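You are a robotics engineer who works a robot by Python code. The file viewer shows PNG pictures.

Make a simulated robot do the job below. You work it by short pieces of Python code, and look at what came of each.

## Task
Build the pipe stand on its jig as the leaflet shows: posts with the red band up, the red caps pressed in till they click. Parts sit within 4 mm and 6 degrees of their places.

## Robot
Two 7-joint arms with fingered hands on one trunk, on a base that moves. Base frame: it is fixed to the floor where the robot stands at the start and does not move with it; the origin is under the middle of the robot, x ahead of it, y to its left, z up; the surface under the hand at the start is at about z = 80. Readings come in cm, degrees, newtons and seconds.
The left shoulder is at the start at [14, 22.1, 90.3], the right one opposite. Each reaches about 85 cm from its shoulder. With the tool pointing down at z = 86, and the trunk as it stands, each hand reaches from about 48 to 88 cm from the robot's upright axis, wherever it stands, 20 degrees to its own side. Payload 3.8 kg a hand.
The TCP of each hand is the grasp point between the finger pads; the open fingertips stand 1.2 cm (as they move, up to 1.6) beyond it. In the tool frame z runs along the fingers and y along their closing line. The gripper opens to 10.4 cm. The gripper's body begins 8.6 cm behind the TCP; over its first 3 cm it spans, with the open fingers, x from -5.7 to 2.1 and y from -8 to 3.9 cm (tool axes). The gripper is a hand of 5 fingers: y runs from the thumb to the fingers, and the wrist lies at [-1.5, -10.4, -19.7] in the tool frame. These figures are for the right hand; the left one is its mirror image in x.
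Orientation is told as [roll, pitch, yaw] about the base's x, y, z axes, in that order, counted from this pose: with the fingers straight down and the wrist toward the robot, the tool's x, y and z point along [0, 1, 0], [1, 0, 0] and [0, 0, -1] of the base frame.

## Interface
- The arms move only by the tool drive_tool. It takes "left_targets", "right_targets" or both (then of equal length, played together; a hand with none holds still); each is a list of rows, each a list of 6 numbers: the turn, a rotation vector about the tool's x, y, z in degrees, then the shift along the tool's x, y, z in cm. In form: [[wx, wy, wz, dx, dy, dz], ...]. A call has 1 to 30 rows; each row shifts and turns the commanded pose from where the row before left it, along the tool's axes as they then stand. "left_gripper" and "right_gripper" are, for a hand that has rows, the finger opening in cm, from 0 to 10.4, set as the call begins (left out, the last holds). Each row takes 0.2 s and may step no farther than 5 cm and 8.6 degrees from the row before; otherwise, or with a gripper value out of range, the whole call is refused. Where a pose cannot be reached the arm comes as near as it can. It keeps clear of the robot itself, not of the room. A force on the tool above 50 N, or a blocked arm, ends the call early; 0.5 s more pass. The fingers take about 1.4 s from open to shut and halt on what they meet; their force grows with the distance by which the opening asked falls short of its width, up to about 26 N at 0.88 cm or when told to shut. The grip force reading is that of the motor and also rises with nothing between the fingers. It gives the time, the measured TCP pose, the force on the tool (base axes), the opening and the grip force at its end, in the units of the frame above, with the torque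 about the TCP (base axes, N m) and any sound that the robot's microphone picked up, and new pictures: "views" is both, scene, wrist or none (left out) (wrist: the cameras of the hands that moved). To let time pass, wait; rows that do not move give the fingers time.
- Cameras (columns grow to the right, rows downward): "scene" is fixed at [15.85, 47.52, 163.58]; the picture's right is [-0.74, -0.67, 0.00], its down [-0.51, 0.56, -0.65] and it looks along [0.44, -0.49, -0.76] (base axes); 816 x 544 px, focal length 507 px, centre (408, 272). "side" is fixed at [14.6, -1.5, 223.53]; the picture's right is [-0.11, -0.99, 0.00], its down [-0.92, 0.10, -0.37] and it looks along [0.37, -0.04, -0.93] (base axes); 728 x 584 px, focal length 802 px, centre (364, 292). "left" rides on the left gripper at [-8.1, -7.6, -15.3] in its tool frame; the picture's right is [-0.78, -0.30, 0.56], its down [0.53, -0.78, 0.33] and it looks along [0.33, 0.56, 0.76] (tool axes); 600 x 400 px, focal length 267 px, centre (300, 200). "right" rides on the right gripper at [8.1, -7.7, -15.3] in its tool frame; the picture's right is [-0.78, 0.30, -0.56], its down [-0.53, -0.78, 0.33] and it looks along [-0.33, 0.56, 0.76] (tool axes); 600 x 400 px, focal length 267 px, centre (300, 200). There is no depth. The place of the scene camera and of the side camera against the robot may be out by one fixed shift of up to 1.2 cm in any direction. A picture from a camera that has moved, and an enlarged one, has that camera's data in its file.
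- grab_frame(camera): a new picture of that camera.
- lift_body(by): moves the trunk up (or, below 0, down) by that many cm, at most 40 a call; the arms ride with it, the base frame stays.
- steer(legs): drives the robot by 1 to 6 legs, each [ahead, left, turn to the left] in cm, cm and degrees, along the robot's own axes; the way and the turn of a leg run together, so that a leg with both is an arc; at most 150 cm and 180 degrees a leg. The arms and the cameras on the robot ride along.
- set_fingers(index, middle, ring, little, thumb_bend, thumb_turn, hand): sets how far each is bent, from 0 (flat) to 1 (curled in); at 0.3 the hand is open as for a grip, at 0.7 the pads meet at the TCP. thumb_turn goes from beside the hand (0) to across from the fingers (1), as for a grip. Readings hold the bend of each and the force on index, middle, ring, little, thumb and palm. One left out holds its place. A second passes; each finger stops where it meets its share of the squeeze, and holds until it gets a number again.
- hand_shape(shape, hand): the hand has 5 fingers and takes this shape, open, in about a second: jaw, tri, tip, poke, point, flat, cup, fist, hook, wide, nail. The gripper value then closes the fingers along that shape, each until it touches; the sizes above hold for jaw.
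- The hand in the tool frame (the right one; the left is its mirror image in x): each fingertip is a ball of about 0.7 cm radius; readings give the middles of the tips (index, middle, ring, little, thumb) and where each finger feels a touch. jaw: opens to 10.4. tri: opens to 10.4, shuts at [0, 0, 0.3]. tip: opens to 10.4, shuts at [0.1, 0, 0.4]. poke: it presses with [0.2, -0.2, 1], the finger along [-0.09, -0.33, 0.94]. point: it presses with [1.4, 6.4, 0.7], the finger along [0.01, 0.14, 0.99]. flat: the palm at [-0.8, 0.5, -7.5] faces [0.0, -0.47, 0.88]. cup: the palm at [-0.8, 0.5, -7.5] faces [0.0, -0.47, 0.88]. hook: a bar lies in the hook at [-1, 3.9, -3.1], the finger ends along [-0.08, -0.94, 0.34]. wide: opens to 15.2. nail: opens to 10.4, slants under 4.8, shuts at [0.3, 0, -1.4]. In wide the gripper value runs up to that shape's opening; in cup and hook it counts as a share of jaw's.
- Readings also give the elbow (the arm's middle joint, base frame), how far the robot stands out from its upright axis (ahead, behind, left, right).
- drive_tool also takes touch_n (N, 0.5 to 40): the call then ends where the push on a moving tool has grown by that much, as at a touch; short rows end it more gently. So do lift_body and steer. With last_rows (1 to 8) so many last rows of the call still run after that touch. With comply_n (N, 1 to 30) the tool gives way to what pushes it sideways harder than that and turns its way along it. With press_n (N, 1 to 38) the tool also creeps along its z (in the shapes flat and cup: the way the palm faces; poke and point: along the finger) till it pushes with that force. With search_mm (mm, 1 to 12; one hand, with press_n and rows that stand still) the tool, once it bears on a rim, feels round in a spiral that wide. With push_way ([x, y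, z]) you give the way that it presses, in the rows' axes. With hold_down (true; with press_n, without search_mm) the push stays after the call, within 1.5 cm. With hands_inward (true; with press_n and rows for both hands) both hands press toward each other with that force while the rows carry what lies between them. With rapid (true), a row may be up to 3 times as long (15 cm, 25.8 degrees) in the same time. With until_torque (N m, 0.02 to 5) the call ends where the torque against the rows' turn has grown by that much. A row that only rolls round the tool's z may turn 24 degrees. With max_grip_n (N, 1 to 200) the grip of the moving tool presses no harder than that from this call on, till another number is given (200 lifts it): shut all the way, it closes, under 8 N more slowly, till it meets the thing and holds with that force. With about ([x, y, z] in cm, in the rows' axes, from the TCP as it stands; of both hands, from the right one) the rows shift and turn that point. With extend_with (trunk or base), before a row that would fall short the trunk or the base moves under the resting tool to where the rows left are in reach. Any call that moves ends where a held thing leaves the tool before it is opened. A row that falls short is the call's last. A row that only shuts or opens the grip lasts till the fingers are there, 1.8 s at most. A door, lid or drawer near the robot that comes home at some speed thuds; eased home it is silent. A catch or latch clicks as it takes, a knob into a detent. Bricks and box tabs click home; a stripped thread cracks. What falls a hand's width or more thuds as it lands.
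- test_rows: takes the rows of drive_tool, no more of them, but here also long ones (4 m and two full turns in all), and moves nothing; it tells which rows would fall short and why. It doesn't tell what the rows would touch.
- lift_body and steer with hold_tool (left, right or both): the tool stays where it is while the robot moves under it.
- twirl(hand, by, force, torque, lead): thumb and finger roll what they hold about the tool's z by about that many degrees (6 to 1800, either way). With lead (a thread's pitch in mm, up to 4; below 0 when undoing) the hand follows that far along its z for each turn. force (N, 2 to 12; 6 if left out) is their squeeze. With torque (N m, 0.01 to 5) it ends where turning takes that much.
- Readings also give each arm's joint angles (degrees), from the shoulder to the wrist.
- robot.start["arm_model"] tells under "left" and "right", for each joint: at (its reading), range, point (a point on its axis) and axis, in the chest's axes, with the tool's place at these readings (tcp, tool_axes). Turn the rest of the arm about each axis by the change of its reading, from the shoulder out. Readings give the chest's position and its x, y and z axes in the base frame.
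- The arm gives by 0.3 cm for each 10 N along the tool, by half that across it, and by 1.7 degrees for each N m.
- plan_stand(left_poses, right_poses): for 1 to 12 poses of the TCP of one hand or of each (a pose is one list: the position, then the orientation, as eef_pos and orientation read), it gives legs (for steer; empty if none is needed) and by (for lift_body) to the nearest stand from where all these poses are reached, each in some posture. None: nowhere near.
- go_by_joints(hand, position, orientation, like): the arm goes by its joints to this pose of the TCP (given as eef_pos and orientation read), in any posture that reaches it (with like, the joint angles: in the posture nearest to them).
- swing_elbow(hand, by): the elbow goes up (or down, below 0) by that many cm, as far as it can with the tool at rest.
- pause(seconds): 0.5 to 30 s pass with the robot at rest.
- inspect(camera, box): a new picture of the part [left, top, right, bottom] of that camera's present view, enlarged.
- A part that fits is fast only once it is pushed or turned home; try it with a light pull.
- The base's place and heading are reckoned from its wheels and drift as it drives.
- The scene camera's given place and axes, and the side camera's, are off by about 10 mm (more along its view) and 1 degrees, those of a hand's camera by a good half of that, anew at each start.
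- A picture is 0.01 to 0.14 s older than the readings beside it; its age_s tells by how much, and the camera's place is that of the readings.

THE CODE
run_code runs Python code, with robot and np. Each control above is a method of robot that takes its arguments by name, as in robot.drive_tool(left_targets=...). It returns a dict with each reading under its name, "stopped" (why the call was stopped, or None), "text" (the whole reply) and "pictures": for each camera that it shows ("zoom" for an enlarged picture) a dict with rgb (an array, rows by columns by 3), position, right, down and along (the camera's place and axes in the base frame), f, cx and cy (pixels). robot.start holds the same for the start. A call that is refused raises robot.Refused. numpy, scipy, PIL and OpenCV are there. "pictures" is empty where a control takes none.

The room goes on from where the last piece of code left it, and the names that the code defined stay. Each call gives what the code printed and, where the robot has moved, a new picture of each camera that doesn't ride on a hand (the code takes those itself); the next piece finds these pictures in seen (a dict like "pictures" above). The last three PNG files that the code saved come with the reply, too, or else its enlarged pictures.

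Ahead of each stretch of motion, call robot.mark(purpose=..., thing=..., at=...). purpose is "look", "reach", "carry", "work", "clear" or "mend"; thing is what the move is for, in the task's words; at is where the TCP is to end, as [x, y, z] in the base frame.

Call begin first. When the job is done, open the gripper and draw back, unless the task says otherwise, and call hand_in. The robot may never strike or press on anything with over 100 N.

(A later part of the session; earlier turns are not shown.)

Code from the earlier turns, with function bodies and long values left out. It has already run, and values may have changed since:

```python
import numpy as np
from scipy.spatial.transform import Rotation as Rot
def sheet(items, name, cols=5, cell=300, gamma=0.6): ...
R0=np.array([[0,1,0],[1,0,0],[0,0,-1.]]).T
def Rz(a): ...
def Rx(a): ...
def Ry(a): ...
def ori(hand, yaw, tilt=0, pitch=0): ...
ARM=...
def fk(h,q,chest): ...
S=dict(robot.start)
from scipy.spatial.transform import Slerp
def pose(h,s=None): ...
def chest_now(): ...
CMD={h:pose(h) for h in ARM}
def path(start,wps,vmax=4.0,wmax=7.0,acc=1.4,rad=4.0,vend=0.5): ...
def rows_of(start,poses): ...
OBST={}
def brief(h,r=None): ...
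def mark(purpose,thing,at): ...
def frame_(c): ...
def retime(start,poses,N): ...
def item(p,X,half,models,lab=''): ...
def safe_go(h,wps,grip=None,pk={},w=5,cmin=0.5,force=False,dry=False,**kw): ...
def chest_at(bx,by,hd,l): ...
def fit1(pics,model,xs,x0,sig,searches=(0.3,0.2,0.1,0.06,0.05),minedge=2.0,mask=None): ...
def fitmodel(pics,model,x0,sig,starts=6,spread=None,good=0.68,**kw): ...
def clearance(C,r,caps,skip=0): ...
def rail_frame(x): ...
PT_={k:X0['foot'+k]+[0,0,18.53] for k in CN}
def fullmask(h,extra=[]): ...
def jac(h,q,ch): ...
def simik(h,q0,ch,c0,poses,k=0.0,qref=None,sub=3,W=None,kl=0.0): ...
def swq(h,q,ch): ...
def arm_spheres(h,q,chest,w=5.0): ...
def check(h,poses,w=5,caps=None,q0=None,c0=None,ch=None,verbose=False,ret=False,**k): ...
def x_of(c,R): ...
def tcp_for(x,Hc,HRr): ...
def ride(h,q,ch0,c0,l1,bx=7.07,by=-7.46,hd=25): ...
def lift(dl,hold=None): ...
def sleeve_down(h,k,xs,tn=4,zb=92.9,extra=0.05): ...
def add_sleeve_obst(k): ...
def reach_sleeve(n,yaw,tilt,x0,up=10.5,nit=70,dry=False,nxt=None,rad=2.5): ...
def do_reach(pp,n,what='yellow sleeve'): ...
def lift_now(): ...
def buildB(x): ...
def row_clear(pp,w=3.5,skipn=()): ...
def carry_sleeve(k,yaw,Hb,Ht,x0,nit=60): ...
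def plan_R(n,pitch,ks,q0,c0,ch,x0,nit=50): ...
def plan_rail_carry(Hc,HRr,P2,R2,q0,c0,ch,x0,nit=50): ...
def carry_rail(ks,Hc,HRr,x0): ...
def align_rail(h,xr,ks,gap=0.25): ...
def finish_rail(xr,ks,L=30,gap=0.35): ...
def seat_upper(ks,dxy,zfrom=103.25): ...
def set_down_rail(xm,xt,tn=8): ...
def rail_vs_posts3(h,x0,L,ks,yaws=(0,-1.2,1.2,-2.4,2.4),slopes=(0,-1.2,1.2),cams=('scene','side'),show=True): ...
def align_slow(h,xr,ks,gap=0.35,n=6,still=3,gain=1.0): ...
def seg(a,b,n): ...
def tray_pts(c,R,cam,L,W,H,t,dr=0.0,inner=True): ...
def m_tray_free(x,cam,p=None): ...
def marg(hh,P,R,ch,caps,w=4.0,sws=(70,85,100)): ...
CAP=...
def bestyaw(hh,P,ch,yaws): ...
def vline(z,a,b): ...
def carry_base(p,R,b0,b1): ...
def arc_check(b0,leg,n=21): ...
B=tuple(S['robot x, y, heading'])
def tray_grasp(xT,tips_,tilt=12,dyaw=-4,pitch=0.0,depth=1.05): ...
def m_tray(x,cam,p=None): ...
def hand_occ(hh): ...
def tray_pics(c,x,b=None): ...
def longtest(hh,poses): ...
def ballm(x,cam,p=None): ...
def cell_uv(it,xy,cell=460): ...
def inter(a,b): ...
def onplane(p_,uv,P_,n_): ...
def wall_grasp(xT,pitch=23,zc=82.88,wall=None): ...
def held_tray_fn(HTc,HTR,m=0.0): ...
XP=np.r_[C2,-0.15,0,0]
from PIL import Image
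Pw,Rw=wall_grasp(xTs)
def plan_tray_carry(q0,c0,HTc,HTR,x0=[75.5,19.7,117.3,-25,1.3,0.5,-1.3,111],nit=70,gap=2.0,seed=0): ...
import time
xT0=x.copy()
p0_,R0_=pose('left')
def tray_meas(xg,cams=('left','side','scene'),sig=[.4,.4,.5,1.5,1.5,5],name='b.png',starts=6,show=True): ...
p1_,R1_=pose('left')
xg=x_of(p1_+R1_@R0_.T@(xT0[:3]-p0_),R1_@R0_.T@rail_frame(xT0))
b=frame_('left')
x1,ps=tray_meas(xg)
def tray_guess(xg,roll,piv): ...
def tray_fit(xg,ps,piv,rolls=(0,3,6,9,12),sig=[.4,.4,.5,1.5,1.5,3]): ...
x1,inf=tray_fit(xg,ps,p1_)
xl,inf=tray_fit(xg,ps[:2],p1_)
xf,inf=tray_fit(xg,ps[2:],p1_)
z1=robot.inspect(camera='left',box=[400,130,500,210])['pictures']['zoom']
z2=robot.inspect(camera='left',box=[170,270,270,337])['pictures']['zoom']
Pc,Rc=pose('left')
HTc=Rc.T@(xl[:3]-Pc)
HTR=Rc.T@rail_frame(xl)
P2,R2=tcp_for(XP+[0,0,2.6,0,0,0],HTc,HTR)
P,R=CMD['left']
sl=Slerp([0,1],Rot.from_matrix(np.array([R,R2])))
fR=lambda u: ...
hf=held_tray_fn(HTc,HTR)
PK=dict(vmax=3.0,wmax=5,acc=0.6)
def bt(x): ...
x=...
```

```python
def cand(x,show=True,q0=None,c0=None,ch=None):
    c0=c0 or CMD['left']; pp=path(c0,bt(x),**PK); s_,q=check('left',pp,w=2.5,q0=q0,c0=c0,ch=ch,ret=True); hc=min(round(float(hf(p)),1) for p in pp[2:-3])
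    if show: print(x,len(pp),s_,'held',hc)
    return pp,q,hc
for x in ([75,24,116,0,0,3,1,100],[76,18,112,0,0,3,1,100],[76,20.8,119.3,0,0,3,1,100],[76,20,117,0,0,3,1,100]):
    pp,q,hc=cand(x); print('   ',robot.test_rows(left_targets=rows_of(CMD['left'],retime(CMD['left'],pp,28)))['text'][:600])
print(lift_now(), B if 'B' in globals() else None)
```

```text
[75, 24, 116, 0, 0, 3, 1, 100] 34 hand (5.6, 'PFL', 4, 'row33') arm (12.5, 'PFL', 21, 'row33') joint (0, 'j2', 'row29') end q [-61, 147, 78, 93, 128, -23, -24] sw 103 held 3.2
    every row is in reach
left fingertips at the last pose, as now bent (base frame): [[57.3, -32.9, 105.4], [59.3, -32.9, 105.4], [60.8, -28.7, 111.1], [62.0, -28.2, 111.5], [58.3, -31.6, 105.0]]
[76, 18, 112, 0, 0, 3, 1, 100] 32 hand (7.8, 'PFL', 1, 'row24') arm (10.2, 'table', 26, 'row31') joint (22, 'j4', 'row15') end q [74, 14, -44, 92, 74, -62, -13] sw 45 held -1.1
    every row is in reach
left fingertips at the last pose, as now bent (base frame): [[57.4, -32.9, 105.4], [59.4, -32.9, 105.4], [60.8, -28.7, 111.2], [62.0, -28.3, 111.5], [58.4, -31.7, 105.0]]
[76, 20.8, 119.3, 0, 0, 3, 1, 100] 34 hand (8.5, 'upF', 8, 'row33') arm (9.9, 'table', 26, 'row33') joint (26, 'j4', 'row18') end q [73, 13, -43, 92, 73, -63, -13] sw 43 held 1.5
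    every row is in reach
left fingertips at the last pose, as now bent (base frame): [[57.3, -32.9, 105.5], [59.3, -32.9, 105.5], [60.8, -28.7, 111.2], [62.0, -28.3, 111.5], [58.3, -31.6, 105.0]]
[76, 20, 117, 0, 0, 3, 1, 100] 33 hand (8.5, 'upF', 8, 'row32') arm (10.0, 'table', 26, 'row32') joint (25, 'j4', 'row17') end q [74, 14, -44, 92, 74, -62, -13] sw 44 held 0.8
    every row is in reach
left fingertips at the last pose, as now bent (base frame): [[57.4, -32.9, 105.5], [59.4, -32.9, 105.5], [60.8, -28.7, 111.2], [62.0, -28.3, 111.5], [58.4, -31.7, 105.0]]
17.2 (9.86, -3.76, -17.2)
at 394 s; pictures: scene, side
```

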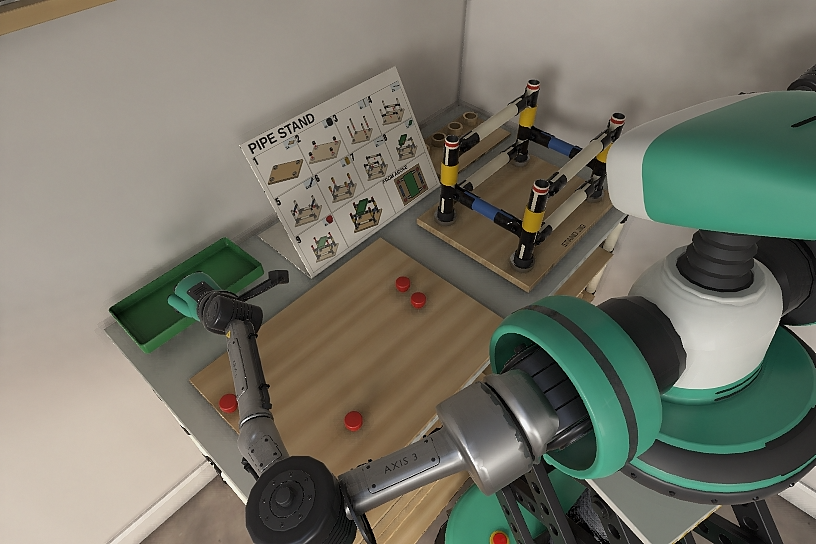

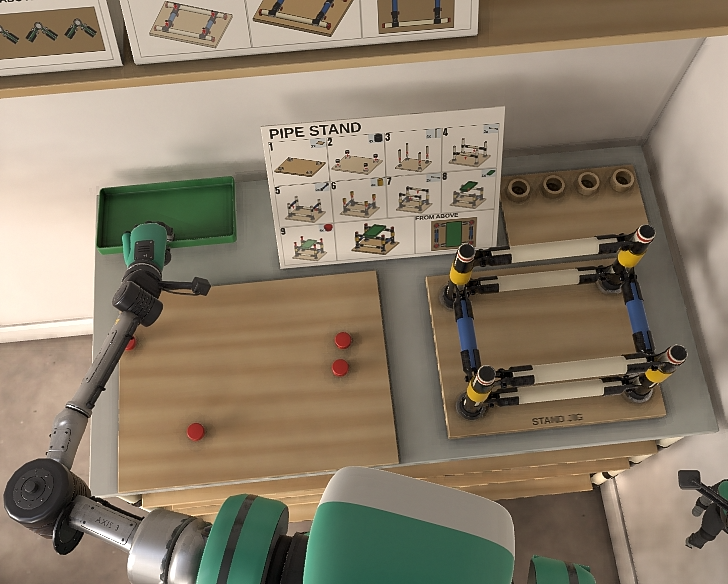

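```python
BB=(9.86-0.2,-3.76+0.08,-17.2-0.32)
print(chest_now(), chest_at(*BB,17.2))
qn=np.array(S['left_joint angles'])
for L_ in (17.2,22,25,28):
    q,ch,c=ride('left',qn,chest_now(),CMD['left'],L_,*BB); print('L',L_,q.round(),c[0],'sw',round(swq('left',q,ch)))
    for x in ([78,25,113,0,0,3,1,100],[76,24,113,0,0,3,1,100],[74,23,113,0,0,3,1,100],[74,23,113,15,0,3,1,100],[72,23,112,15,0,3,1,100]):
        cand(x,q0=q,c0=c,ch=ch)
```

```text
(array([[ 0.94,  0.31,  0.17],
       [-0.3 ,  0.95, -0.06],
       [-0.18, -0.  ,  0.98]]), array([ 12.08,  -4.18, 111.78])) (array([[ 0.94,  0.3 ,  0.17],
       [-0.3 ,  0.95, -0.05],
       [-0.18,  0.  ,  0.98]]), array([ 11.81,  -4.36, 112.03]))
L 17.2 [ 23.  78. -20.  93.  36. -33.  49.] [82.82 28.54 86.69] sw 85
[78, 25, 113, 0, 0, 3, 1, 100] 33 hand (8.0, 'PFL', 1, 'row25') arm (10.7, 'table', 26, 'row32') joint (25, 'j4', 'row16') end q [74, 14, -45, 91, 75, -61, -14] sw 45 held 2.2
[76, 24, 113, 0, 0, 3, 1, 100] 33 hand (5.3, 'PFL', 4, 'row32') arm (12.6, 'PFL', 21, 'row32') joint (0, 'j2', 'row28') end q [-62, 147, 79, 92, 127, -24, -24] sw 101 held 2.3
[74, 23, 113, 0, 0, 3, 1, 100] 32 hand (5.3, 'PFL', 4, 'row31') arm (12.6, 'PFL', 21, 'row31') joint (0, 'j2', 'row27') end q [-62, 147, 79, 92, 127, -24, -24] sw 101 held 2.4
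[74, 23, 113, 15, 0, 3, 1, 100] 32 hand (5.1, 'PFL', 4, 'row31') arm (12.7, 'PFL', 21, 'row31') joint (0, 'j2', 'row27') end q [-60, 147, 76, 92, 132, -22, -28] sw 104 held 1.5
[72, 23, 112, 15, 0, 3, 1, 100] 32 hand (5.1, 'PFL', 4, 'row31') arm (12.7, 'PFL', 21, 'row31') joint (0, 'j2', 'row27') end q [-60, 147, 76, 92, 132, -22, -27] sw 104 held 1.7
L 22 [ 26.  73. -23.  90.  37. -35.  45.] [82.82 28.54 91.72] sw 80
[78, 25, 113, 0, 0, 3, 1, 100] 31 hand (8.0, 'PFL', 1, 'row23') arm (10.7, 'PNL', 22, 'row30') joint (25, 'j4', 'row14') end q [67, 15, -48, 88, 76, -56, -20] sw 47 held 2.4
[76, 24, 113, 0, 0, 3, 1, 100] 31 hand (8.1, 'PFL', 1, 'row23') arm (10.7, 'PNL', 22, 'row30') joint (22, 'j4', 'row14') end q [67, 15, -48, 88, 76, -56, -20] sw 46 held 2.6
[74, 23, 113, 0, 0, 3, 1, 100] 31 hand (5.4, 'PFL', 4, 'row30') arm (15.0, 'PFL', 21, 'row30') joint (0, 'j1', 'row26') end q [-66, 147, 74, 90, 135, -19, -36] sw 104 held 2.5
[74, 23, 113, 15, 0, 3, 1, 100] 31 hand (5.3, 'PFL', 4, 'row30') arm (14.9, 'PFL', 21, 'row30') joint (0, 'j2', 'row26') end q [-66, 147, 74, 90, 135, -19, -36] sw 104 held 1.8
[72, 23, 112, 15, 0, 3, 1, 100] 31 hand (5.3, 'PFL', 4, 'row30') arm (14.9, 'PFL', 21, 'row30') joint (0, 'j2', 'row26') end q [-66, 147, 74, 90, 135, -19, -36] sw 104 held 2.1
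L 25 [ 27.  71. -24.  88.  37. -35.  42.] [82.82 28.54 94.81] sw 78
[78, 25, 113, 0, 0, 3, 1, 100] 31 hand (8.0, 'PFL', 1, 'row23') arm (10.7, 'PNL', 22, 'row30') joint (25, 'j4', 'row14') end q [64, 15, -50, 86, 77, -53, -24] sw 47 held 2.6
[76, 24, 113, 0, 0, 3, 1, 100] 30 hand (8.1, 'PFL', 1, 'row22') arm (10.7, 'PNL', 22, 'row29') joint (22, 'j4', 'row13') end q [63, 15, -49, 86, 77, -53, -24] sw 47 held 2.9
[74, 23, 113, 0, 0, 3, 1, 100] 30 hand (8.3, 'PFL', 1, 'row22') arm (10.7, 'PNL', 22, 'row29') joint (20, 'j4', 'row12') end q [63, 15, -49, 86, 76, -54, -24] sw 46 held 2.9
[74, 23, 113, 15, 0, 3, 1, 100] 30 hand (6.4, 'PFL', 4, 'row29') arm (15.8, 'shelf', 25, 'row26') joint (0, 'j1', 'row24') end q [-66, 147, 70, 89, 147, -16, -48] sw 107 held 2.2
[72, 23, 112, 15, 0, 3, 1, 100] 30 hand (6.4, 'PFL', 4, 'row29') arm (15.8, 'shelf', 25, 'row26') joint (0, 'j1', 'row24') end q [-66, 147, 70, 89, 147, -16, -48] sw 107 held 2.3
L 28 [ 28.  69. -26.  86.  37. -36.  41.] [82.82 28.54 97.88] sw 76
[78, 25, 113, 0, 0, 3, 1, 100] 30 hand (8.0, 'PFL', 1, 'row22') arm (10.7, 'PNL', 22, 'row29') joint (26, 'j4', 'row13') end q [60, 15, -51, 83, 78, -50, -28] sw 47 held 3.0
[76, 24, 113, 0, 0, 3, 1, 100] 30 hand (8.1, 'PFL', 1, 'row22') arm (10.7, 'PNL', 22, 'row29') joint (23, 'j4', 'row13') end q [60, 15, -51, 83, 78, -50, -28] sw 47 held 3.0
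[74, 23, 113, 0, 0, 3, 1, 100] 30 hand (8.3, 'PFL', 1, 'row22') arm (10.7, 'PNL', 22, 'row29') joint (21, 'j4', 'row11') end q [60, 15, -51, 83, 78, -50, -28] sw 47 held 3.0
[74, 23, 113, 15, 0, 3, 1, 100] 30 hand (8.3, 'PFL', 1, 'row22') arm (10.7, 'PNL', 22, 'row29') joint (24, 'j4', 'row13') end q [59, 14, -50, 83, 77, -51, -29] sw 46 held 2.5
[72, 23, 112, 15, 0, 3, 1, 100] 30 hand (3.1, 'PFL', 4, 'row28') arm (14.6, 'shelf', 25, 'row25') joint (0, 'j2', 'row22') end q [-66, 147, 57, 87, 14, 13, 89] sw 116 held 2.9
at 394 s; pictures: none, as the robot has not moved
```

```python
OB_TRAY={'trayL':(np.array([45.8,-33.2,102.6]),np.array([69.8,-33.2,102.6]),1.3),'trayR':(np.array([45.8,-44.9,102.6]),np.array([69.8,-44.9,102.6]),1.3),'trayM':(np.array([45.8,-39,102.6]),np.array([69.8,-39,102.6]),1.3)}
print(CAP)
CAPXY={'c1':(62.04,-2.67),'c2':(56.93,-1.64),'c3':(66.08,36.68),'c4':(48.0,24.72)}
ZG=82.75; ZP=ZG+(103.43-81.9)   # TCP height at the pick, and with the cap home
def chk(hh,wps,q,c,ch,w,lab,pk={},pr=True):
    pp=path(c,wps,**pk); s_,q1=check(hh,pp,w=w,q0=q,c0=c,ch=ch,ret=True)
    if pr: print('  ',lab,len(pp),s_)
    return q1,pp[-1]
for L_ in (26,28):
    q,ch,c=ride('left',qn,chest_now(),CMD['left'],L_,*BB); pp,q,hc=cand([78,25,113,0,0,3,1,100],q0=q,c0=c,ch=ch,show=False); c=pp[-1]
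    q,c=chk('left',[(P2-[0,0,2.6],R2)],q,c,ch,2.5,'set',pr=False); qs,cs=q,c
    for y3,yF,y4,yN in((0,-30,-30,-30),(0,-45,-60,-45),(-20,-45,-45,-30),(20,-30,-15,-15)):
        print('L',L_,y3,yF,y4,yN); q,c=qs,cs
        C3=np.r_[CAPXY['c3'],ZG]; C4=np.r_[CAPXY['c4'],ZG]; F=np.r_[PT_['FL'][:2],ZP]; N=np.r_[PT_['NL'][:2],ZP]
        q,c=chk('left',[(c[0]+[0,1,6],c[1],3),(np.array([60,-14,108]),None,10),(C3+[0,-3,8],ori('left',y3),4),(C3,ori('left',y3))],q,c,ch,4.5,'to c3')
        q,c=chk('left',[(C3+[0,-1,6],None,4),(F+[0,12,5],ori('left',yF),6),(F+[0,0,4],None,2),(F,None)],q,c,ch,3,'to FL')
        q,c=chk('left',[(F+[0,0,4],None,2),(F+[-2,10,4],None,6),(C4+[0,-2,7],ori('left',y4),4),(C4,None)],q,c,ch,4.5,'to c4')
        q,c=chk('left',[(C4+[0,-1,6],None,4),(N+[0,12,5],ori('left',yN),6),(N+[0,0,4],None,2),(N,None)],q,c,ch,3,'to NL')
```

```text
{'c1': array([62.04, -2.67, 82.9 ]), 'c2': array([56.93, -1.64, 82.9 ]), 'c3': array([66.08, 36.68, 82.9 ]), 'c4': array([48.  , 24.72, 82.9 ])}
L 26 0 -30 -30 -30
   to c3 24 hand (7.5, 'upF', 8, 'row0') arm (9.6, 'PNL', 22, 'row0') joint (22, 'j4', 'row13') end q [10, 98, -43, 96, 58, -19, 50] sw 122
   to FL 21 hand (0.3, 'PFL', 1, 'row20') arm (13.5, 'shelf', 25, 'row16') joint (21, 'j6', 'row13') end q [73, 9, -52, 76, 35, -85, 35] sw 49
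   to c4 19 hand (1.7, 'PFL', 1, 'row0') arm (12.6, 'table', 21, 'row18') joint (0, 'j4', 'row13') end q [45, 113, -91, 132, 12, -12, 68] sw 128
   to NL 18 hand (7.7, 'PNL', 4, 'row16') arm (13.9, 'table', 21, 'row0') joint (0, 'j4', 'row3') end q [-66, 147, 81, 117, 66, -77, 90] sw 103
L 26 0 -45 -60 -45
   to c3 24 hand (7.5, 'upF', 8, 'row0') arm (9.6, 'PNL', 22, 'row0') joint (22, 'j4', 'row13') end q [10, 98, -43, 96, 58, -19, 50] sw 122
   to FL 21 hand (0.3, 'PFL', 1, 'row20') arm (11.8, 'shelf', 25, 'row16') joint (25, 'j6', 'row14') end q [73, 11, -50, 75, 44, -80, 19] sw 48
   to c4 19 hand (1.7, 'PFL', 1, 'row0') arm (12.3, 'shelf', 25, 'row1') joint (9, 'j4', 'row12') end q [49, 110, -90, 122, 133, -19, -75] sw 125
   to NL 18 hand (5.3, 'PNL', 4, 'row17') arm (13.9, 'table', 21, 'row0') joint (0, 'j4', 'row5') end q [-62, 147, 75, 117, 70, -62, 76] sw 108
L 26 -20 -45 -45 -30
   to c3 23 hand (7.5, 'upF', 8, 'row0') arm (9.6, 'PNL', 22, 'row0') joint (27, 'j4', 'row11') end q [5, 97, -39, 89, 122, -16, -29] sw 123
   to FL 21 hand (9.0, 'table', 0, 'row0') arm (8.2, 'shelf', 25, 'row18') joint (0, 'j2', 'row11') end q [-66, 147, 73, 79, 86, -50, 37] sw 105
   to c4 19 hand (9.0, 'table', 0, 'row0') arm (7.0, 'shelf', 25, 'row1') joint (0, 'j2', 'row0') end q [-61, 52, 54, 110, 98, -46, -40] sw 85
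   to NL 18 hand (9.0, 'table', 0, 'row0') arm (17.5, 'table', 21, 'row0') joint (0, 'j1', 'row3') end q [-61, 141, 79, 124, 67, -77, 89] sw 105
L 26 20 -30 -15 -15
   to c3 26 hand (7.5, 'upF', 8, 'row0') arm (9.6, 'PNL', 22, 'row0') joint (18, 'j4', 'row13') end q [18, 95, -47, 100, 42, -37, 80] sw 116
   to FL 21 hand (0.3, 'PFL', 1, 'row20') arm (13.5, 'shelf', 25, 'row16') joint (22, 'j6', 'row13') end q [75, 10, -54, 76, 37, -84, 37] sw 53
   to c4 19 hand (1.7, 'PFL', 1, 'row0') arm (12.6, 'table', 21, 'row18') joint (0, 'j4', 'row12') end q [39, 112, -87, 136, -2, -26, 95] sw 130
   to NL 18 hand (0.3, 'PNL', 4, 'row17') arm (13.8, 'PNL', 21, 'row17') joint (0, 'j4', 'row2') end q [81, 10, -73, 110, 42, -110, 86] sw 70
L 28 0 -30 -30 -30
   to c3 24 hand (7.5, 'upF', 8, 'row0') arm (9.6, 'PNL', 22, 'row0') joint (24, 'j4', 'row13') end q [11, 93, -45, 93, 57, -20, 48] sw 118
   to FL 21 hand (0.3, 'PFL', 1, 'row20') arm (13.5, 'shelf', 25, 'row16') joint (24, 'j6', 'row14') end q [71, 9, -54, 74, 35, -82, 36] sw 51
   to c4 19 hand (1.7, 'PFL', 1, 'row0') arm (12.6, 'table', 21, 'row18') joint (3, 'j4', 'row12') end q [44, 108, -93, 128, 4, -13, 75] sw 129
   to NL 18 hand (0.3, 'PNL', 4, 'row17') arm (13.8, 'PNL', 21, 'row17') joint (0, 'j4', 'row3') end q [64, 11, -63, 113, 31, -105, 63] sw 54
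L 28 0 -45 -60 -45
   to c3 24 hand (7.5, 'upF', 8, 'row0') arm (9.6, 'PNL', 22, 'row0') joint (24, 'j4', 'row13') end q [11, 93, -45, 93, 57, -20, 48] sw 118
   to FL 21 hand (0.3, 'PFL', 1, 'row20') arm (11.8, 'shelf', 25, 'row16') joint (29, 'j6', 'row14') end q [71, 11, -52, 73, 44, -77, 19] sw 50
   to c4 19 hand (1.7, 'PFL', 1, 'row0') arm (12.2, 'shelf', 25, 'row1') joint (11, 'j4', 'row12') end q [45, 106, -90, 119, 136, -17, -78] sw 126
   to NL 18 hand (9.0, 'table', 0, 'row0') arm (13.9, 'table', 21, 'row0') joint (0, 'j4', 'row5') end q [-15, 147, 26, 125, 164, 6, 18] sw 141
L 28 -20 -45 -45 -30
   to c3 23 hand (7.5, 'upF', 8, 'row0') arm (9.6, 'PNL', 22, 'row0') joint (29, 'j4', 'row11') end q [1, 92, -35, 85, 115, -17, -26] sw 119
   to FL 21 hand (9.0, 'table', 0, 'row0') arm (7.6, 'shelf', 25, 'row19') joint (0, 'j2', 'row12') end q [-66, 147, 69, 79, 86, -46, 38] sw 108
   to c4 19 hand (8.7, 'shelf', 20, 'row1') arm (6.5, 'shelf', 25, 'row1') joint (0, 'j2', 'row0') end q [-59, 52, 51, 107, 99, -45, -42] sw 84
   to NL 18 hand (9.0, 'table', 0, 'row0') arm (18.7, 'table', 21, 'row0') joint (0, 'j4', 'row8') end q [-61, 140, 76, 124, 65, -74, 91] sw 106
L 28 20 -30 -15 -15
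   to c3 26 hand (7.5, 'upF', 8, 'row0') arm (9.6, 'PNL', 22, 'row0') joint (20, 'j4', 'row13') end q [15, 90, -46, 97, 39, -37, 79] sw 113
   to FL 21 hand (0.3, 'PFL', 1, 'row20') arm (13.5, 'shelf', 25, 'row16') joint (24, 'j6', 'row14') end q [72, 10, -55, 74, 36, -82, 37] sw 52
   to c4 19 hand (1.7, 'PFL', 1, 'row0') arm (12.6, 'table', 21, 'row18') joint (0, 'j4', 'row13') end q [31, 108, -83, 132, -7, -27, 101] sw 131
   to NL 18 hand (0.3, 'PNL', 4, 'row17') arm (13.8, 'PNL', 21, 'row17') joint (0, 'j4', 'row2') end q [74, 10, -72, 110, 36, -109, 83] sw 65
at 394 s; pictures: none, as the robot has not moved
```

```python
def swing_sim(hh,q,ch,d):
    # move along the null space by about d degrees of swivel
    q=np.array(q,float); p,R,_,_=fk(hh,q,ch); s0=swq(hh,q,ch)
    for i in range(60):
        pc,Rc,J,pts=jac(hh,q,ch); n=np.linalg.svd(J)[2][-1]; ds=swq(hh,q+n*0.5,ch)-swq(hh,q,ch); e=s0+d-swq(hh,q,ch)
        if abs(e)<0.3 or abs(ds)<1e-3: break
        q=q+n*np.clip(0.5*e/ds,-2,2); pc,Rc,J,pts=jac(hh,q,ch); q=q+np.degrees(np.linalg.pinv(J)@np.r_[(p-pc)/30.,Rot.from_matrix(R@Rc.T).as_rotvec()])
    return q
def leg_cost(hh,pp,q0,c0,ch,w,skip0,skip1,held=None):
    Q=np.array(simik(hh,q0,ch,c0,pp,sub=2)); rng=ARM[hh]['rng']; pen=0; ah=aa=99
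    for i,q in enumerate(Q):
        C,r=arm_spheres(hh,q,ch,w); a=clearance(C[21:],r[21:],OBST)[0]; aa=min(aa,a); pen+=max(0,4-a)**2*0.6
        if skip0<=i<len(Q)-skip1:
            b=clearance(C[:21],r[:21],OBST,skip=21)[0]; ah=min(ah,b); pen+=max(0,3.6-b)**2
    m=np.minimum(Q-rng[:,0],rng[:,1]-Q).min(1); pen+=(np.maximum(0,9-m)**2).sum()*0.05
    dq=np.abs(np.diff(np.vstack([q0,Q]),axis=0)); pen+=dq.sum()*0.004+(np.maximum(0,dq-11)**2).sum()*0.01
    return pen,Q,(round(float(ah),1),round(float(aa),1),int(m.min()),int(dq.max()))
def opt_leg(hh,build,x0,sig,q0,c0,ch,w,skip0=2,skip1=3,n=60,extra=None,pk={},seed=0):
    rng=np.random.default_rng(seed); sig=np.array(sig,float)
    def f(x):
        pp=path(c0,build(x),**pk); pen,Q,m=leg_cost(hh,pp,q0,c0,ch,w,skip0,skip1)
        P=np.array([c0[0]]+[p for p,R in pp]); Rs=Rot.from_matrix(np.array([c0[1]]+[R for p,R in pp]))
        ln=np.linalg.norm(np.diff(P,axis=0),axis=1).sum()+0.15*np.degrees((Rs[:-1].inv()*Rs[1:]).magnitude()).sum()
        return ln*0.1+pen+(extra(Q,x) if extra else 0),m,Q[-1],pp,ln
    x=np.array(x0,float); b=f(x); b0=b; s=1.0
    for i in range(n):
        xn=x+rng.normal(size=len(x))*sig*s*(rng.random(len(x))<0.5); c=f(xn)
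        if c[0]<b[0]: x,b=xn,c; s=min(s*1.3,1.5)
        else: s=max(s*0.95,0.3)
    print('cost %.1f->%.1f'%(b0[0],b[0]),b[1],'len %.0f'%b[4],x.round(0),'q',b[2].round(),'sw %.0f'%swq(hh,b[2],ch))
    return x,b[2],b[3]
def mixR(Ra,Rb,u): return Slerp([0,1],Rot.from_matrix(np.array([Ra,Rb])))([np.clip(u/100,0,1)]).as_matrix()[0]
def b_pick(hh,c0,C,up=4.0,d0=(0,0,0)):
    def build(x):
        Rr=ori(hh,x[4]); return [(c0[0]+[d0[0],d0[1],up],c0[1],2.5),(np.array(x[:3]),mixR(c0[1],Rr,x[3]),14),(C+[x[5],x[6],7],Rr,4),(C+[0,0,2.5],Rr,1),(C,Rr)]
    return build
def b_place(hh,c0,T,gap=0.0):
    def build(x):
        Rr=ori(hh,x[4]); return [(c0[0]+[0,0,3],c0[1],2),(np.array(x[:3]),mixR(c0[1],Rr,x[3]),14),(T+[x[5],x[6],5.5],Rr,4),(T+[0,0,3],Rr,1),(T+[0,0,gap],Rr)]
    return build
L_=28
q,ch,c=ride('left',qn,chest_now(),CMD['left'],L_,*BB); pp,q,hc=cand([78,25,113,0,0,3,1,100],q0=q,c0=c,ch=ch,show=False); c=pp[-1]
qs,cs=chk('left',[(P2-[0,0,2.6],R2)],q,c,ch,2.5,'set'); OBST.update(OB_TRAY); t=time.time()
xA,qA_,ppA=opt_leg('left',b_pick('left',cs,C3,5,(0,1,0)),[64,-8,107,20,10,0,-3],[3,4,2,12,10,1,1],qs,cs,ch,4.5,skip0=4,skip1=0,n=40,extra=lambda Q,x:0.04*max(0,Q[-1][1]-70))
xB,qB_,ppB=opt_leg('left',b_place('left',ppA[-1],F),[70,5,102,40,-30,0,4],[3,4,2,12,10,1,1],qA_,ppA[-1],ch,3,skip0=0,skip1=5,n=40)
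print(time.time()-t)
```

```text
set 3 hand (6.5, 'upF', 8, 'row2') arm (8.4, 'PNL', 22, 'row2') joint (38, 'j2', 'row0') end q [58, 15, -52, 82, 79, -48, -31] sw 47
cost 12.2->9.8 (4.7, 9.6, 38, 5) len 85 [ 66.  -3. 100.  24. -66.   2.  -5.] q [ 19.  69. -23.  57. 116. -66. -87.] sw 86
cost 9.7->9.0 (8.0, 5.9, 34, 7) len 75 [ 74.  -9. 108.  31. -74.   1.   3.] q [ 75.  11. -53.  62.  67. -73. -17.] sw 52
14.621856927871704
at 394 s; pictures: none, as the robot has not moved
```

```python
t=time.time()
xC,qC_,ppC=opt_leg('left',b_pick('left',ppB[-1],C4,3.5),[66,-6,104,20,-45,5,-3],[3,4,2,12,10,1.5,1.5],qB_,ppB[-1],ch,4.5,skip0=3,skip1=0,n=50,extra=lambda Q,x:0.02*max(0,Q[-1][1]-70))
xD,qD_,ppD=opt_leg('left',b_place('left',ppC[-1],N),[60,5,96,40,-40,2,5],[3,4,2,12,10,1,1],qC_,ppC[-1],ch,3,skip0=0,skip1=5,n=60)
print(time.time()-t)
```

```text
cost 9.6->9.4 (3.7, 9.1, 14, 11) len 67 [ 65. -11. 104.  25. -45.   4.  -5.] q [  4. 112. -59. 124.  88.   8. -11.] sw 144
cost 65.4->8.6 (6.9, 13.8, 15, 11) len 67 [ 62.   8.  96.  44. -50.   2.   3.] q [ 63.  16. -60. 114.  39. -93.  44.] sw 54
14.590564489364624
at 394 s; pictures: none, as the robot has not moved
```

```python
t=time.time()
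qr,ch,cr=ride('right',np.array(S['right_joint angles']),chest_now(),CMD['right'],28,*BB); print(qr.round(),cr[0],swq('right',qr,ch))
C1=np.r_[CAPXY['c1'],ZG]; C2_=np.r_[CAPXY['c2'],ZG]; FRp=np.r_[PT_['FR'][:2],ZP]; NRp=np.r_[PT_['NR'][:2],ZP]
def b_first(x):
    Rr=ori('right',x[4]); return [(np.array(x[:3]),mixR(cr[1],Rr,x[3]),14),(C1+[x[5],x[6],9],Rr,5),(C1+[0,0,2.5],Rr,1),(C1,Rr)]
x1_,q1_,pp1=opt_leg('right',b_first,[52,-15,110,70,0,0,-1],[3,4,2,12,10,1,1],qr,cr,ch,4.5,skip0=0,skip1=0,n=50)
x2_,q2_,pp2=opt_leg('right',b_place('right',pp1[-1],FRp),[62,-9,110,40,0,-1,4],[3,4,2,12,10,1,1],q1_,pp1[-1],ch,3,skip0=0,skip1=5,n=40)
print(time.time()-t)
```

```text
[ 67. 125. -51. 133. 103. -80.  39.] [ 21.46 -51.61 110.95] 100.273627079436
cost 23.0->10.6 (3.6, 3.8, 8, 12) len 85 [ 50. -31. 113.  75. -10.   1.  -1.] q [ 60.  -6. -84.  67.  20. -71.  72.] sw 62
cost 9.0->8.2 (3.6, 3.8, 17, 7) len 69 [ 62. -21. 111.  46. -11.  -0.   7.] q [ 80.  32. -53.  49.  59. -66.   3.] sw 59
11.319435119628906
at 394 s; pictures: none, as the robot has not moved
```

```python
t=time.time()
x3_,q3_,pp3=opt_leg('right',b_pick('right',pp2[-1],C2_,4.5),[60,-10,111,50,0,0,-1],[3,4,2,12,10,1,1],q2_,pp2[-1],ch,4.5,skip0=3,skip1=0,n=50)
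x4_,q4_,pp4=opt_leg('right',b_place('right',pp3[-1],NRp),[57,-9,111,40,0,2,4],[3,4,2,12,10,1,1],q3_,pp3[-1],ch,3,skip0=0,skip1=5,n=50)
print(time.time()-t)
```

```text
cost 9.0->8.4 (3.4, 5.4, 19, 11) len 70 [ 61. -28. 110.  51. -16.   0.  -3.] q [ 58.  -3. -87.  77.  17. -82.  84.] sw 61
cost 9.5->8.3 (3.6, 5.4, 17, 6) len 69 [ 56. -29. 110.  53. -24.   1.   5.] q [ 56.  78. -47. 110.  63. -68.  39.] sw 81
12.186875343322754
at 394 s; pictures: none, as the robot has not moved
```

```python
for k in OB_TRAY: OBST.pop(k,None)
mark('carry','green tray',P2-[0,0,2.6])
lift(28-lift_now()); brief('left',dict(text='')) if False else None
print(S['left_joint angles'],S['left_finger forces'],pose('left')[0],CMD['left'][0],lift_now(),S['right_joint angles'])
def held_tray(name='b.png',rolls=(-2,0,2,4),show=True,store=True):
    global HTc,HTR
    Pc,Rc=pose('left'); xg=x_of(Pc+Rc@HTc,Rc@HTR); ps=tray_pics('left',xg,frame_('left'))
    x,inf=tray_fit(xg,ps,Pc,rolls); print('tray by left cam',x,inf['inl'],inf['n'],'change',x-xg)
    if show: sheet([item(p,p['at'],10,[(m_tray,x)],'l') for p in ps],name,cols=3,cell=400,gamma=0.7)
    if store and inf['inl']>0.6: HTc=Rc.T@(x[:3]-Pc); HTR=Rc.T@rail_frame(x)
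    return x
x=held_tray()
P2,R2=tcp_for(XP+[0,0,2.6,0,0,0],HTc,HTR); P,R=CMD['left']; sl=Slerp([0,1],Rot.from_matrix(np.array([R,R2]))); hf=held_tray_fn(HTc,HTR)
for x in ([78,25,113,0,0,3,1,100],[78,25,114,5,0,3,1,100],[77,24,113,8,0,3,1,100]):
    pp,q,hc=cand(x)
    for d in(-6,6): cand(x,q0=swing_sim('left',S['left_joint angles'],chest_now(),d))
```

```text
left moved [-0.05 -0.02 10.67] err vs. plain ride [ 0.01  0.05 -0.08]
right moved [ 0.2  -0.09 10.76] err vs. plain ride [ 0.26 -0.05 -0.16]
t395.6 right p [ 21.72 -51.67 110.14] rpy [ -0.3   22.4  -42.82] err [ 0.26 -0.05 -0.16] [0.07 0.35 0.28] F [-0.4, -1.1, -0.3] w 4.02 g 0.0 ff [0.0, 0.0, 0.1, 0.1, 0.0, 0.1] sw 107 elb [-12.71, -44.96, 133.96] lift -30.0
[21.5, 63.5, -13.9, 86.3, 35.8, -38.9, 33.9] [12.1, 13.5, 0.0, 0.0, 25.3, 0.1] [82.83 28.59 97.15] [82.82 28.54 97.23] 28.0 [58.2, 128.6, -47.1, 132.7, 105.6, -73.6, 37.8]
tray by left cam [89.67 28.27 97.45 88.73 -0.73  5.81] 0.69 95 change [ 0.14 -0.2  -0.01 -0.6  -0.16  0.82]
[78, 25, 113, 0, 0, 3, 1, 100] 30 hand (7.9, 'PFL', 1, 'row22') arm (10.4, 'PNL', 22, 'row29') joint (25, 'j4', 'row14') end q [57, 14, -48, 84, 76, -51, -28] sw 44 held 2.8
[78, 25, 113, 0, 0, 3, 1, 100] 30 hand (7.9, 'PFL', 1, 'row22') arm (10.4, 'PNL', 22, 'row29') joint (25, 'j4', 'row14') end q [56, 13, -46, 84, 74, -52, -29] sw 41 held 2.8
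[78, 25, 113, 0, 0, 3, 1, 100] 30 hand (7.9, 'PFL', 1, 'row22') arm (10.4, 'PNL', 22, 'row29') joint (25, 'j4', 'row14') end q [59, 15, -50, 84, 77, -50, -28] sw 46 held 2.8
[78, 25, 114, 5, 0, 3, 1, 100] 30 hand (8.0, 'PFL', 1, 'row22') arm (10.4, 'PNL', 22, 'row29') joint (27, 'j4', 'row13') end q [57, 14, -48, 84, 76, -51, -28] sw 44 held 2.8
[78, 25, 114, 5, 0, 3, 1, 100] 30 hand (8.0, 'PFL', 1, 'row22') arm (10.4, 'PNL', 22, 'row29') joint (27, 'j4', 'row13') end q [56, 13, -46, 84, 74, -52, -29] sw 41 held 2.8
[78, 25, 114, 5, 0, 3, 1, 100] 30 hand (8.0, 'PFL', 1, 'row22') arm (10.4, 'PNL', 22, 'row29') joint (27, 'j4', 'row13') end q [58, 15, -50, 84, 77, -50, -28] sw 46 held 2.8
[77, 24, 113, 8, 0, 3, 1, 100] 30 hand (7.9, 'PFL', 1, 'row22') arm (10.4, 'PNL', 22, 'row29') joint (26, 'j4', 'row13') end q [57, 14, -48, 84, 76, -51, -28] sw 44 held 2.4
[77, 24, 113, 8, 0, 3, 1, 100] 30 hand (7.9, 'PFL', 1, 'row22') arm (10.4, 'PNL', 22, 'row29') joint (26, 'j4', 'row13') end q [56, 13, -46, 84, 74, -52, -29] sw 42 held 2.4
[77, 24, 113, 8, 0, 3, 1, 100] 30 hand (7.9, 'PFL', 1, 'row22') arm (10.4, 'PNL', 22, 'row29') joint (26, 'j4', 'row13') end q [58, 15, -49, 84, 77, -50, -28] sw 46 held 2.4
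at 396 s; pictures: scene, side, b.png
```

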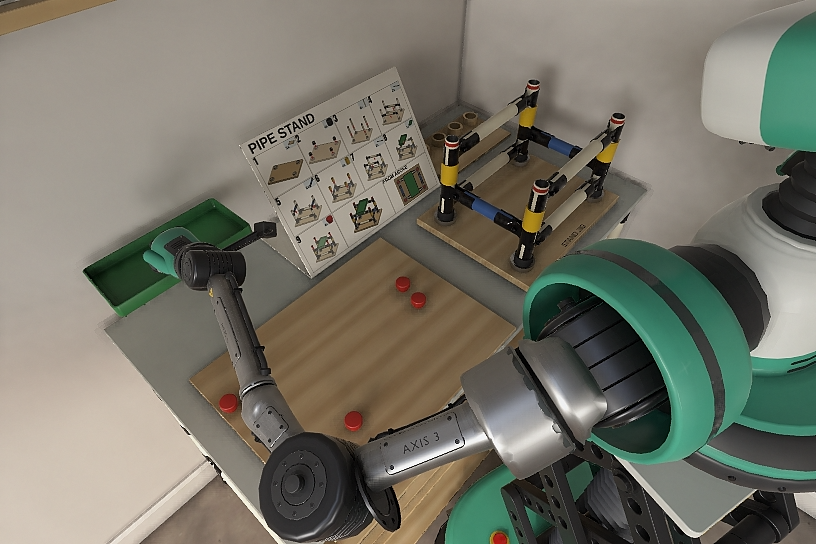

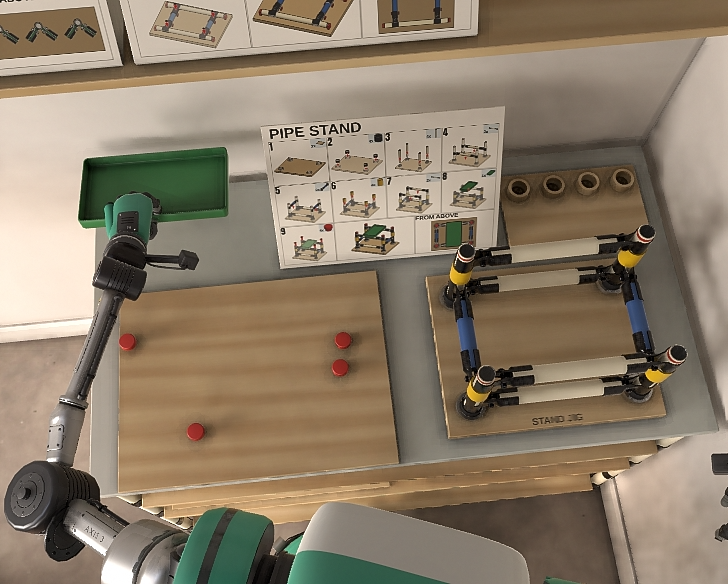

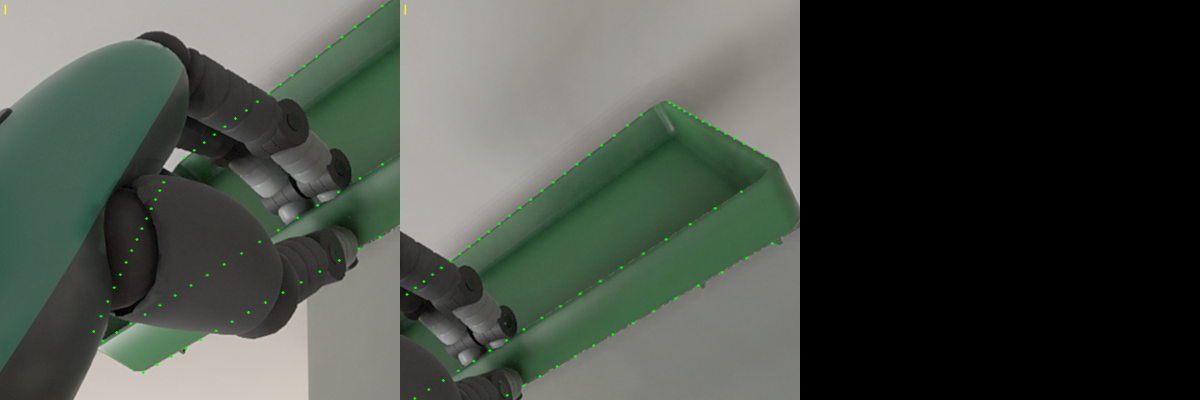

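```python
P2,R2=tcp_for(XP+[0,0,2.9,0,0,0],HTc,HTR)
mark('carry','green tray',P2-[0,0,2.9])
r=safe_go('left',bt([78,25,114,5,0,3,1,100]),pk=PK,w=2.5)
print(S['left_joint angles'],S['left_finger forces'])
x=held_tray()
```

```text
30 hand (8.2, 'PFL', 1, 'row22') arm (10.7, 'PNL', 22, 'row29') joint (27, 'j4', 'row13') end q [58, 14, -48, 84, 76, -51, -28] sw 44 
   every row is in reach
t402.1 left p [ 58.13 -32.47 105.66] rpy [  0.5  -28.4  -89.12] err [ 0.17 -0.19  0.1 ] [ 0.32 -0.01  0.05] F [0.0, 0.2, -1.3] w 0.01 g 23.4 ff [9.3, 19.9, 0.1, 0.0, 29.4, 0.1] sw 43 elb [44.45, 13.51, 107.22] lift -30.0
   > left joints allow a turn about the tool's z of: [70.0, -180.0]
[57.8, 13.1, -46.8, 83.3, 75.1, -52.7, -28.3] [9.3, 19.9, 0.1, 0.0, 29.4, 0.1]
tray by left cam [ 58.01 -39.28 106.65   0.16  -0.46   0.25] 0.18 96 change [ 0.05 -0.02  0.04  0.25 -0.48 -0.07]
at 402 s; pictures: scene, side, b.png
```

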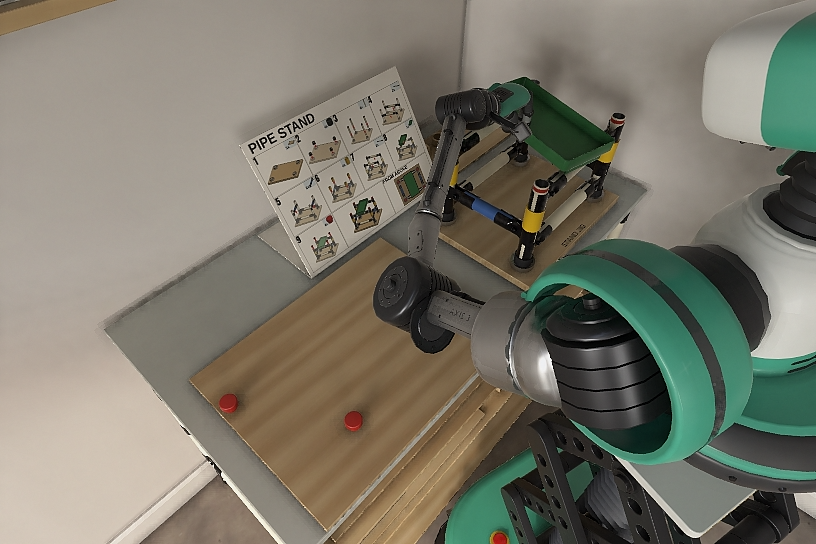

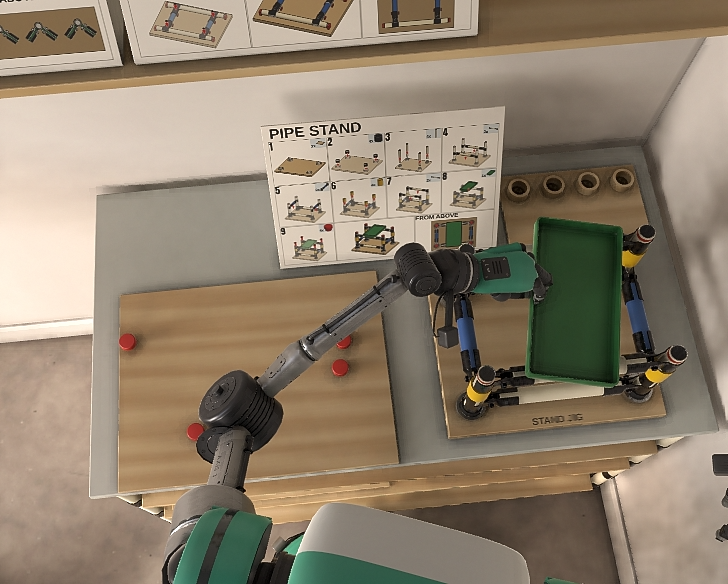

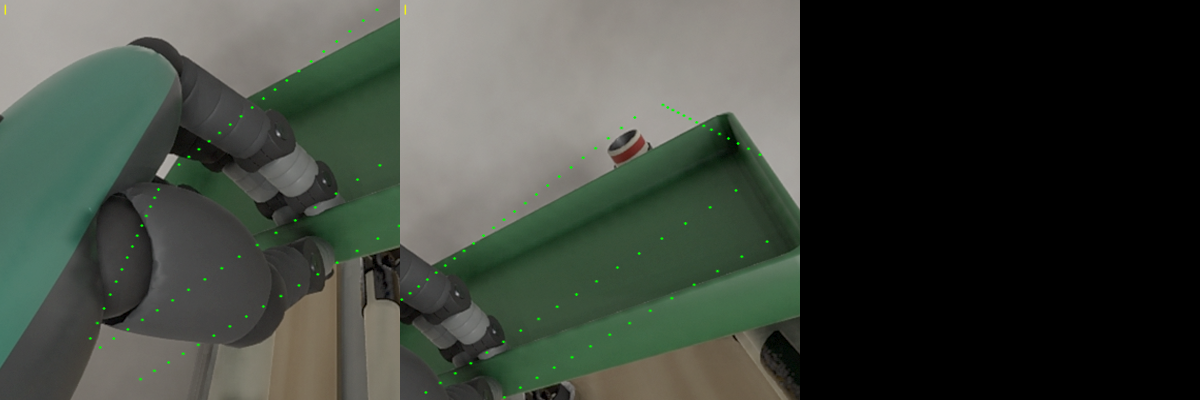

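```python
print(S['left_fingertips'],S['left_touch'],S['left_ft_torque'],S['left_bend']); print(r['text'][:1500])
Pc,Rc=pose('left'); xg=x_of(Pc+Rc@HTc,Rc@HTR)
def tray_turn(xg,rv,piv):
    Q=Rz(rv[0])@Ry(-rv[1])@Rx(rv[2]); return x_of(piv+Q@(xg[:3]-piv),Q@rail_frame(xg))
psF=tray_pics('side',xg)+tray_pics('scene',xg); b=frame_('left'); Image.fromarray(b['rgb']).save('a.png')
res=[]
for yw in(-16,-12,-8,-4):
  for slp in (-4,0,4):
    g=tray_turn(xg,(yw,slp,0),Pc); x,inf=fit1(psF,m_tray,g,g,[.4,.4,.5,3,3,3],mask=fullmask('left'),searches=(0.8,0.5,0.25,0.1)); res.append((inf['inl'],x)); print(yw,slp,x,inf['inl'])
x=max(res,key=lambda t:t[0])[1]
sheet([item(p,p['at'],10,[(m_tray,x)],'l') for p in psF+tray_pics('left',x,b)],'b.png',cols=4,cell=400,gamma=0.7)
```

```text
[[-0.66, 0.53, 0.27], [0.85, 0.77, 0.52], [2.55, -0.42, -6.6], [3.68, -0.62, -7.12], [0.69, -0.45, 0.12]] [[-0.59, 0.21, -0.09], [0.95, 0.42, 0.38], None, None, [0.55, -0.05, 0.26]] [0.14, 0.04, 0.01] [0.71, 0.69, 1.0, 1.0, 0.7, 1.0]
t: 402.1
left_eef_pos: [58.49, -32.27, 105.66]
left_orientation: [0.5, -28.4, -88.8]
left_wrist_force: [0.0, 0.2, -1.3]
left_ft_torque: [0.14, 0.04, 0.01]
left_width: 0.01
left_grasp_force: 23.4
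left_shape: tri
left_bend: [0.71, 0.69, 1.0, 1.0, 0.7, 1.0]
left_finger forces: [9.3, 19.9, 0.1, 0.0, 29.4, 0.1]
left_fingertips: [[-0.66, 0.53, 0.27], [0.85, 0.77, 0.52], [2.55, -0.42, -6.6], [3.68, -0.62, -7.12], [0.69, -0.45, 0.12]]
left_touch: [[-0.59, 0.21, -0.09], [0.95, 0.42, 0.38], -, -, [0.55, -0.05, 0.26]]
left_joint angles: [57.8, 13.1, -46.8, 83.3, 75.1, -52.7, -28.3]
left_elbow: [44.45, 13.51, 107.22]
right_eef_pos: [22.14, -51.7, 110.28]
right_orientation: [-0.2, 22.2, -42.5]
right_wrist_force: [-0.1, -0.5, 0.3]
right_ft_torque: [-0.01, 0.02, 0.01]
right_width: 4.02
right_grasp_force: 0.1
right_shape: tri
right_bend: [0.55, 0.55, 0.95, 0.96, 0.54, 1.0]
right_finger forces: [0.0, 0.0, 0.0, 0.1, 0.0, 0.0]
right_fingertips: [[0.92, 2.56, 0.38], [-0.95, 2.76, 0.46], [-2.42, -0.76, -5.58], [-3.57, -0.77, -6.18], [-0.01, -2.75, 0.27]]
right_joint angles: [58.3, 128.7, -47.0, 132.6, 105.7, -73.7, 37.7]
right_elbow: [-12.71, -44.96, 133.96]
left joints allow a turn about the tool's z of: [70.0, -180.0]
trunk travel left (down, up): [-30.0, 15.7]
robot x, y, heading: [9.86, -3.76, -17.1]
stands out: [60.0, 38.0, 34.3, 53.2]
chest position: [9.06, -3.27, 122.95]
chest axes: [[0.9519, -0.299, -0.0662], [0.2997, 0.954, 0.0001], [0.0631, -0.0199, 0.9978]]
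-16 -4 [ 56.36 -39.09 106.13 -14.57  -0.26  -0.81] 0.36
-16 0 [ 56.77 -39.28 106.17 -13.74   2.76   1.65] 0.42
-16 4 [ 56.43 -39.15 106.27 -13.21   4.45   2.13] 0.58
-12 -4 [ 56.56 -39.18 106.13 -14.66  -1.98  -1.54] 0.35
-12 0 [ 56.94 -39.27 106.31 -13.21   4.44   2.14] 0.83
-12 4 [ 56.94 -39.28 106.31 -13.22   4.44   2.13] 0.85
-8 -4 [ 57.31 -39.21 107.03 -10.39  -2.52   3.66] 0.2
-8 0 [ 57.07 -39.28 106.14  -9.75   2.56  -2.16] 0.22
-8 4 [ 56.94 -39.27 106.31 -13.21   4.44   2.14] 0.84
-4 -4 [ 57.51 -39.09 106.62  -6.82  -3.3    0.83] 0.19
-4 0 [ 57.12 -39.09 106.62  -6.6   -0.32  -1.56] 0.2
-4 4 [ 57.29 -39.25 106.32  -7.69   8.47   0.75] 0.4
at 402 s; pictures: a.png, b.png
```

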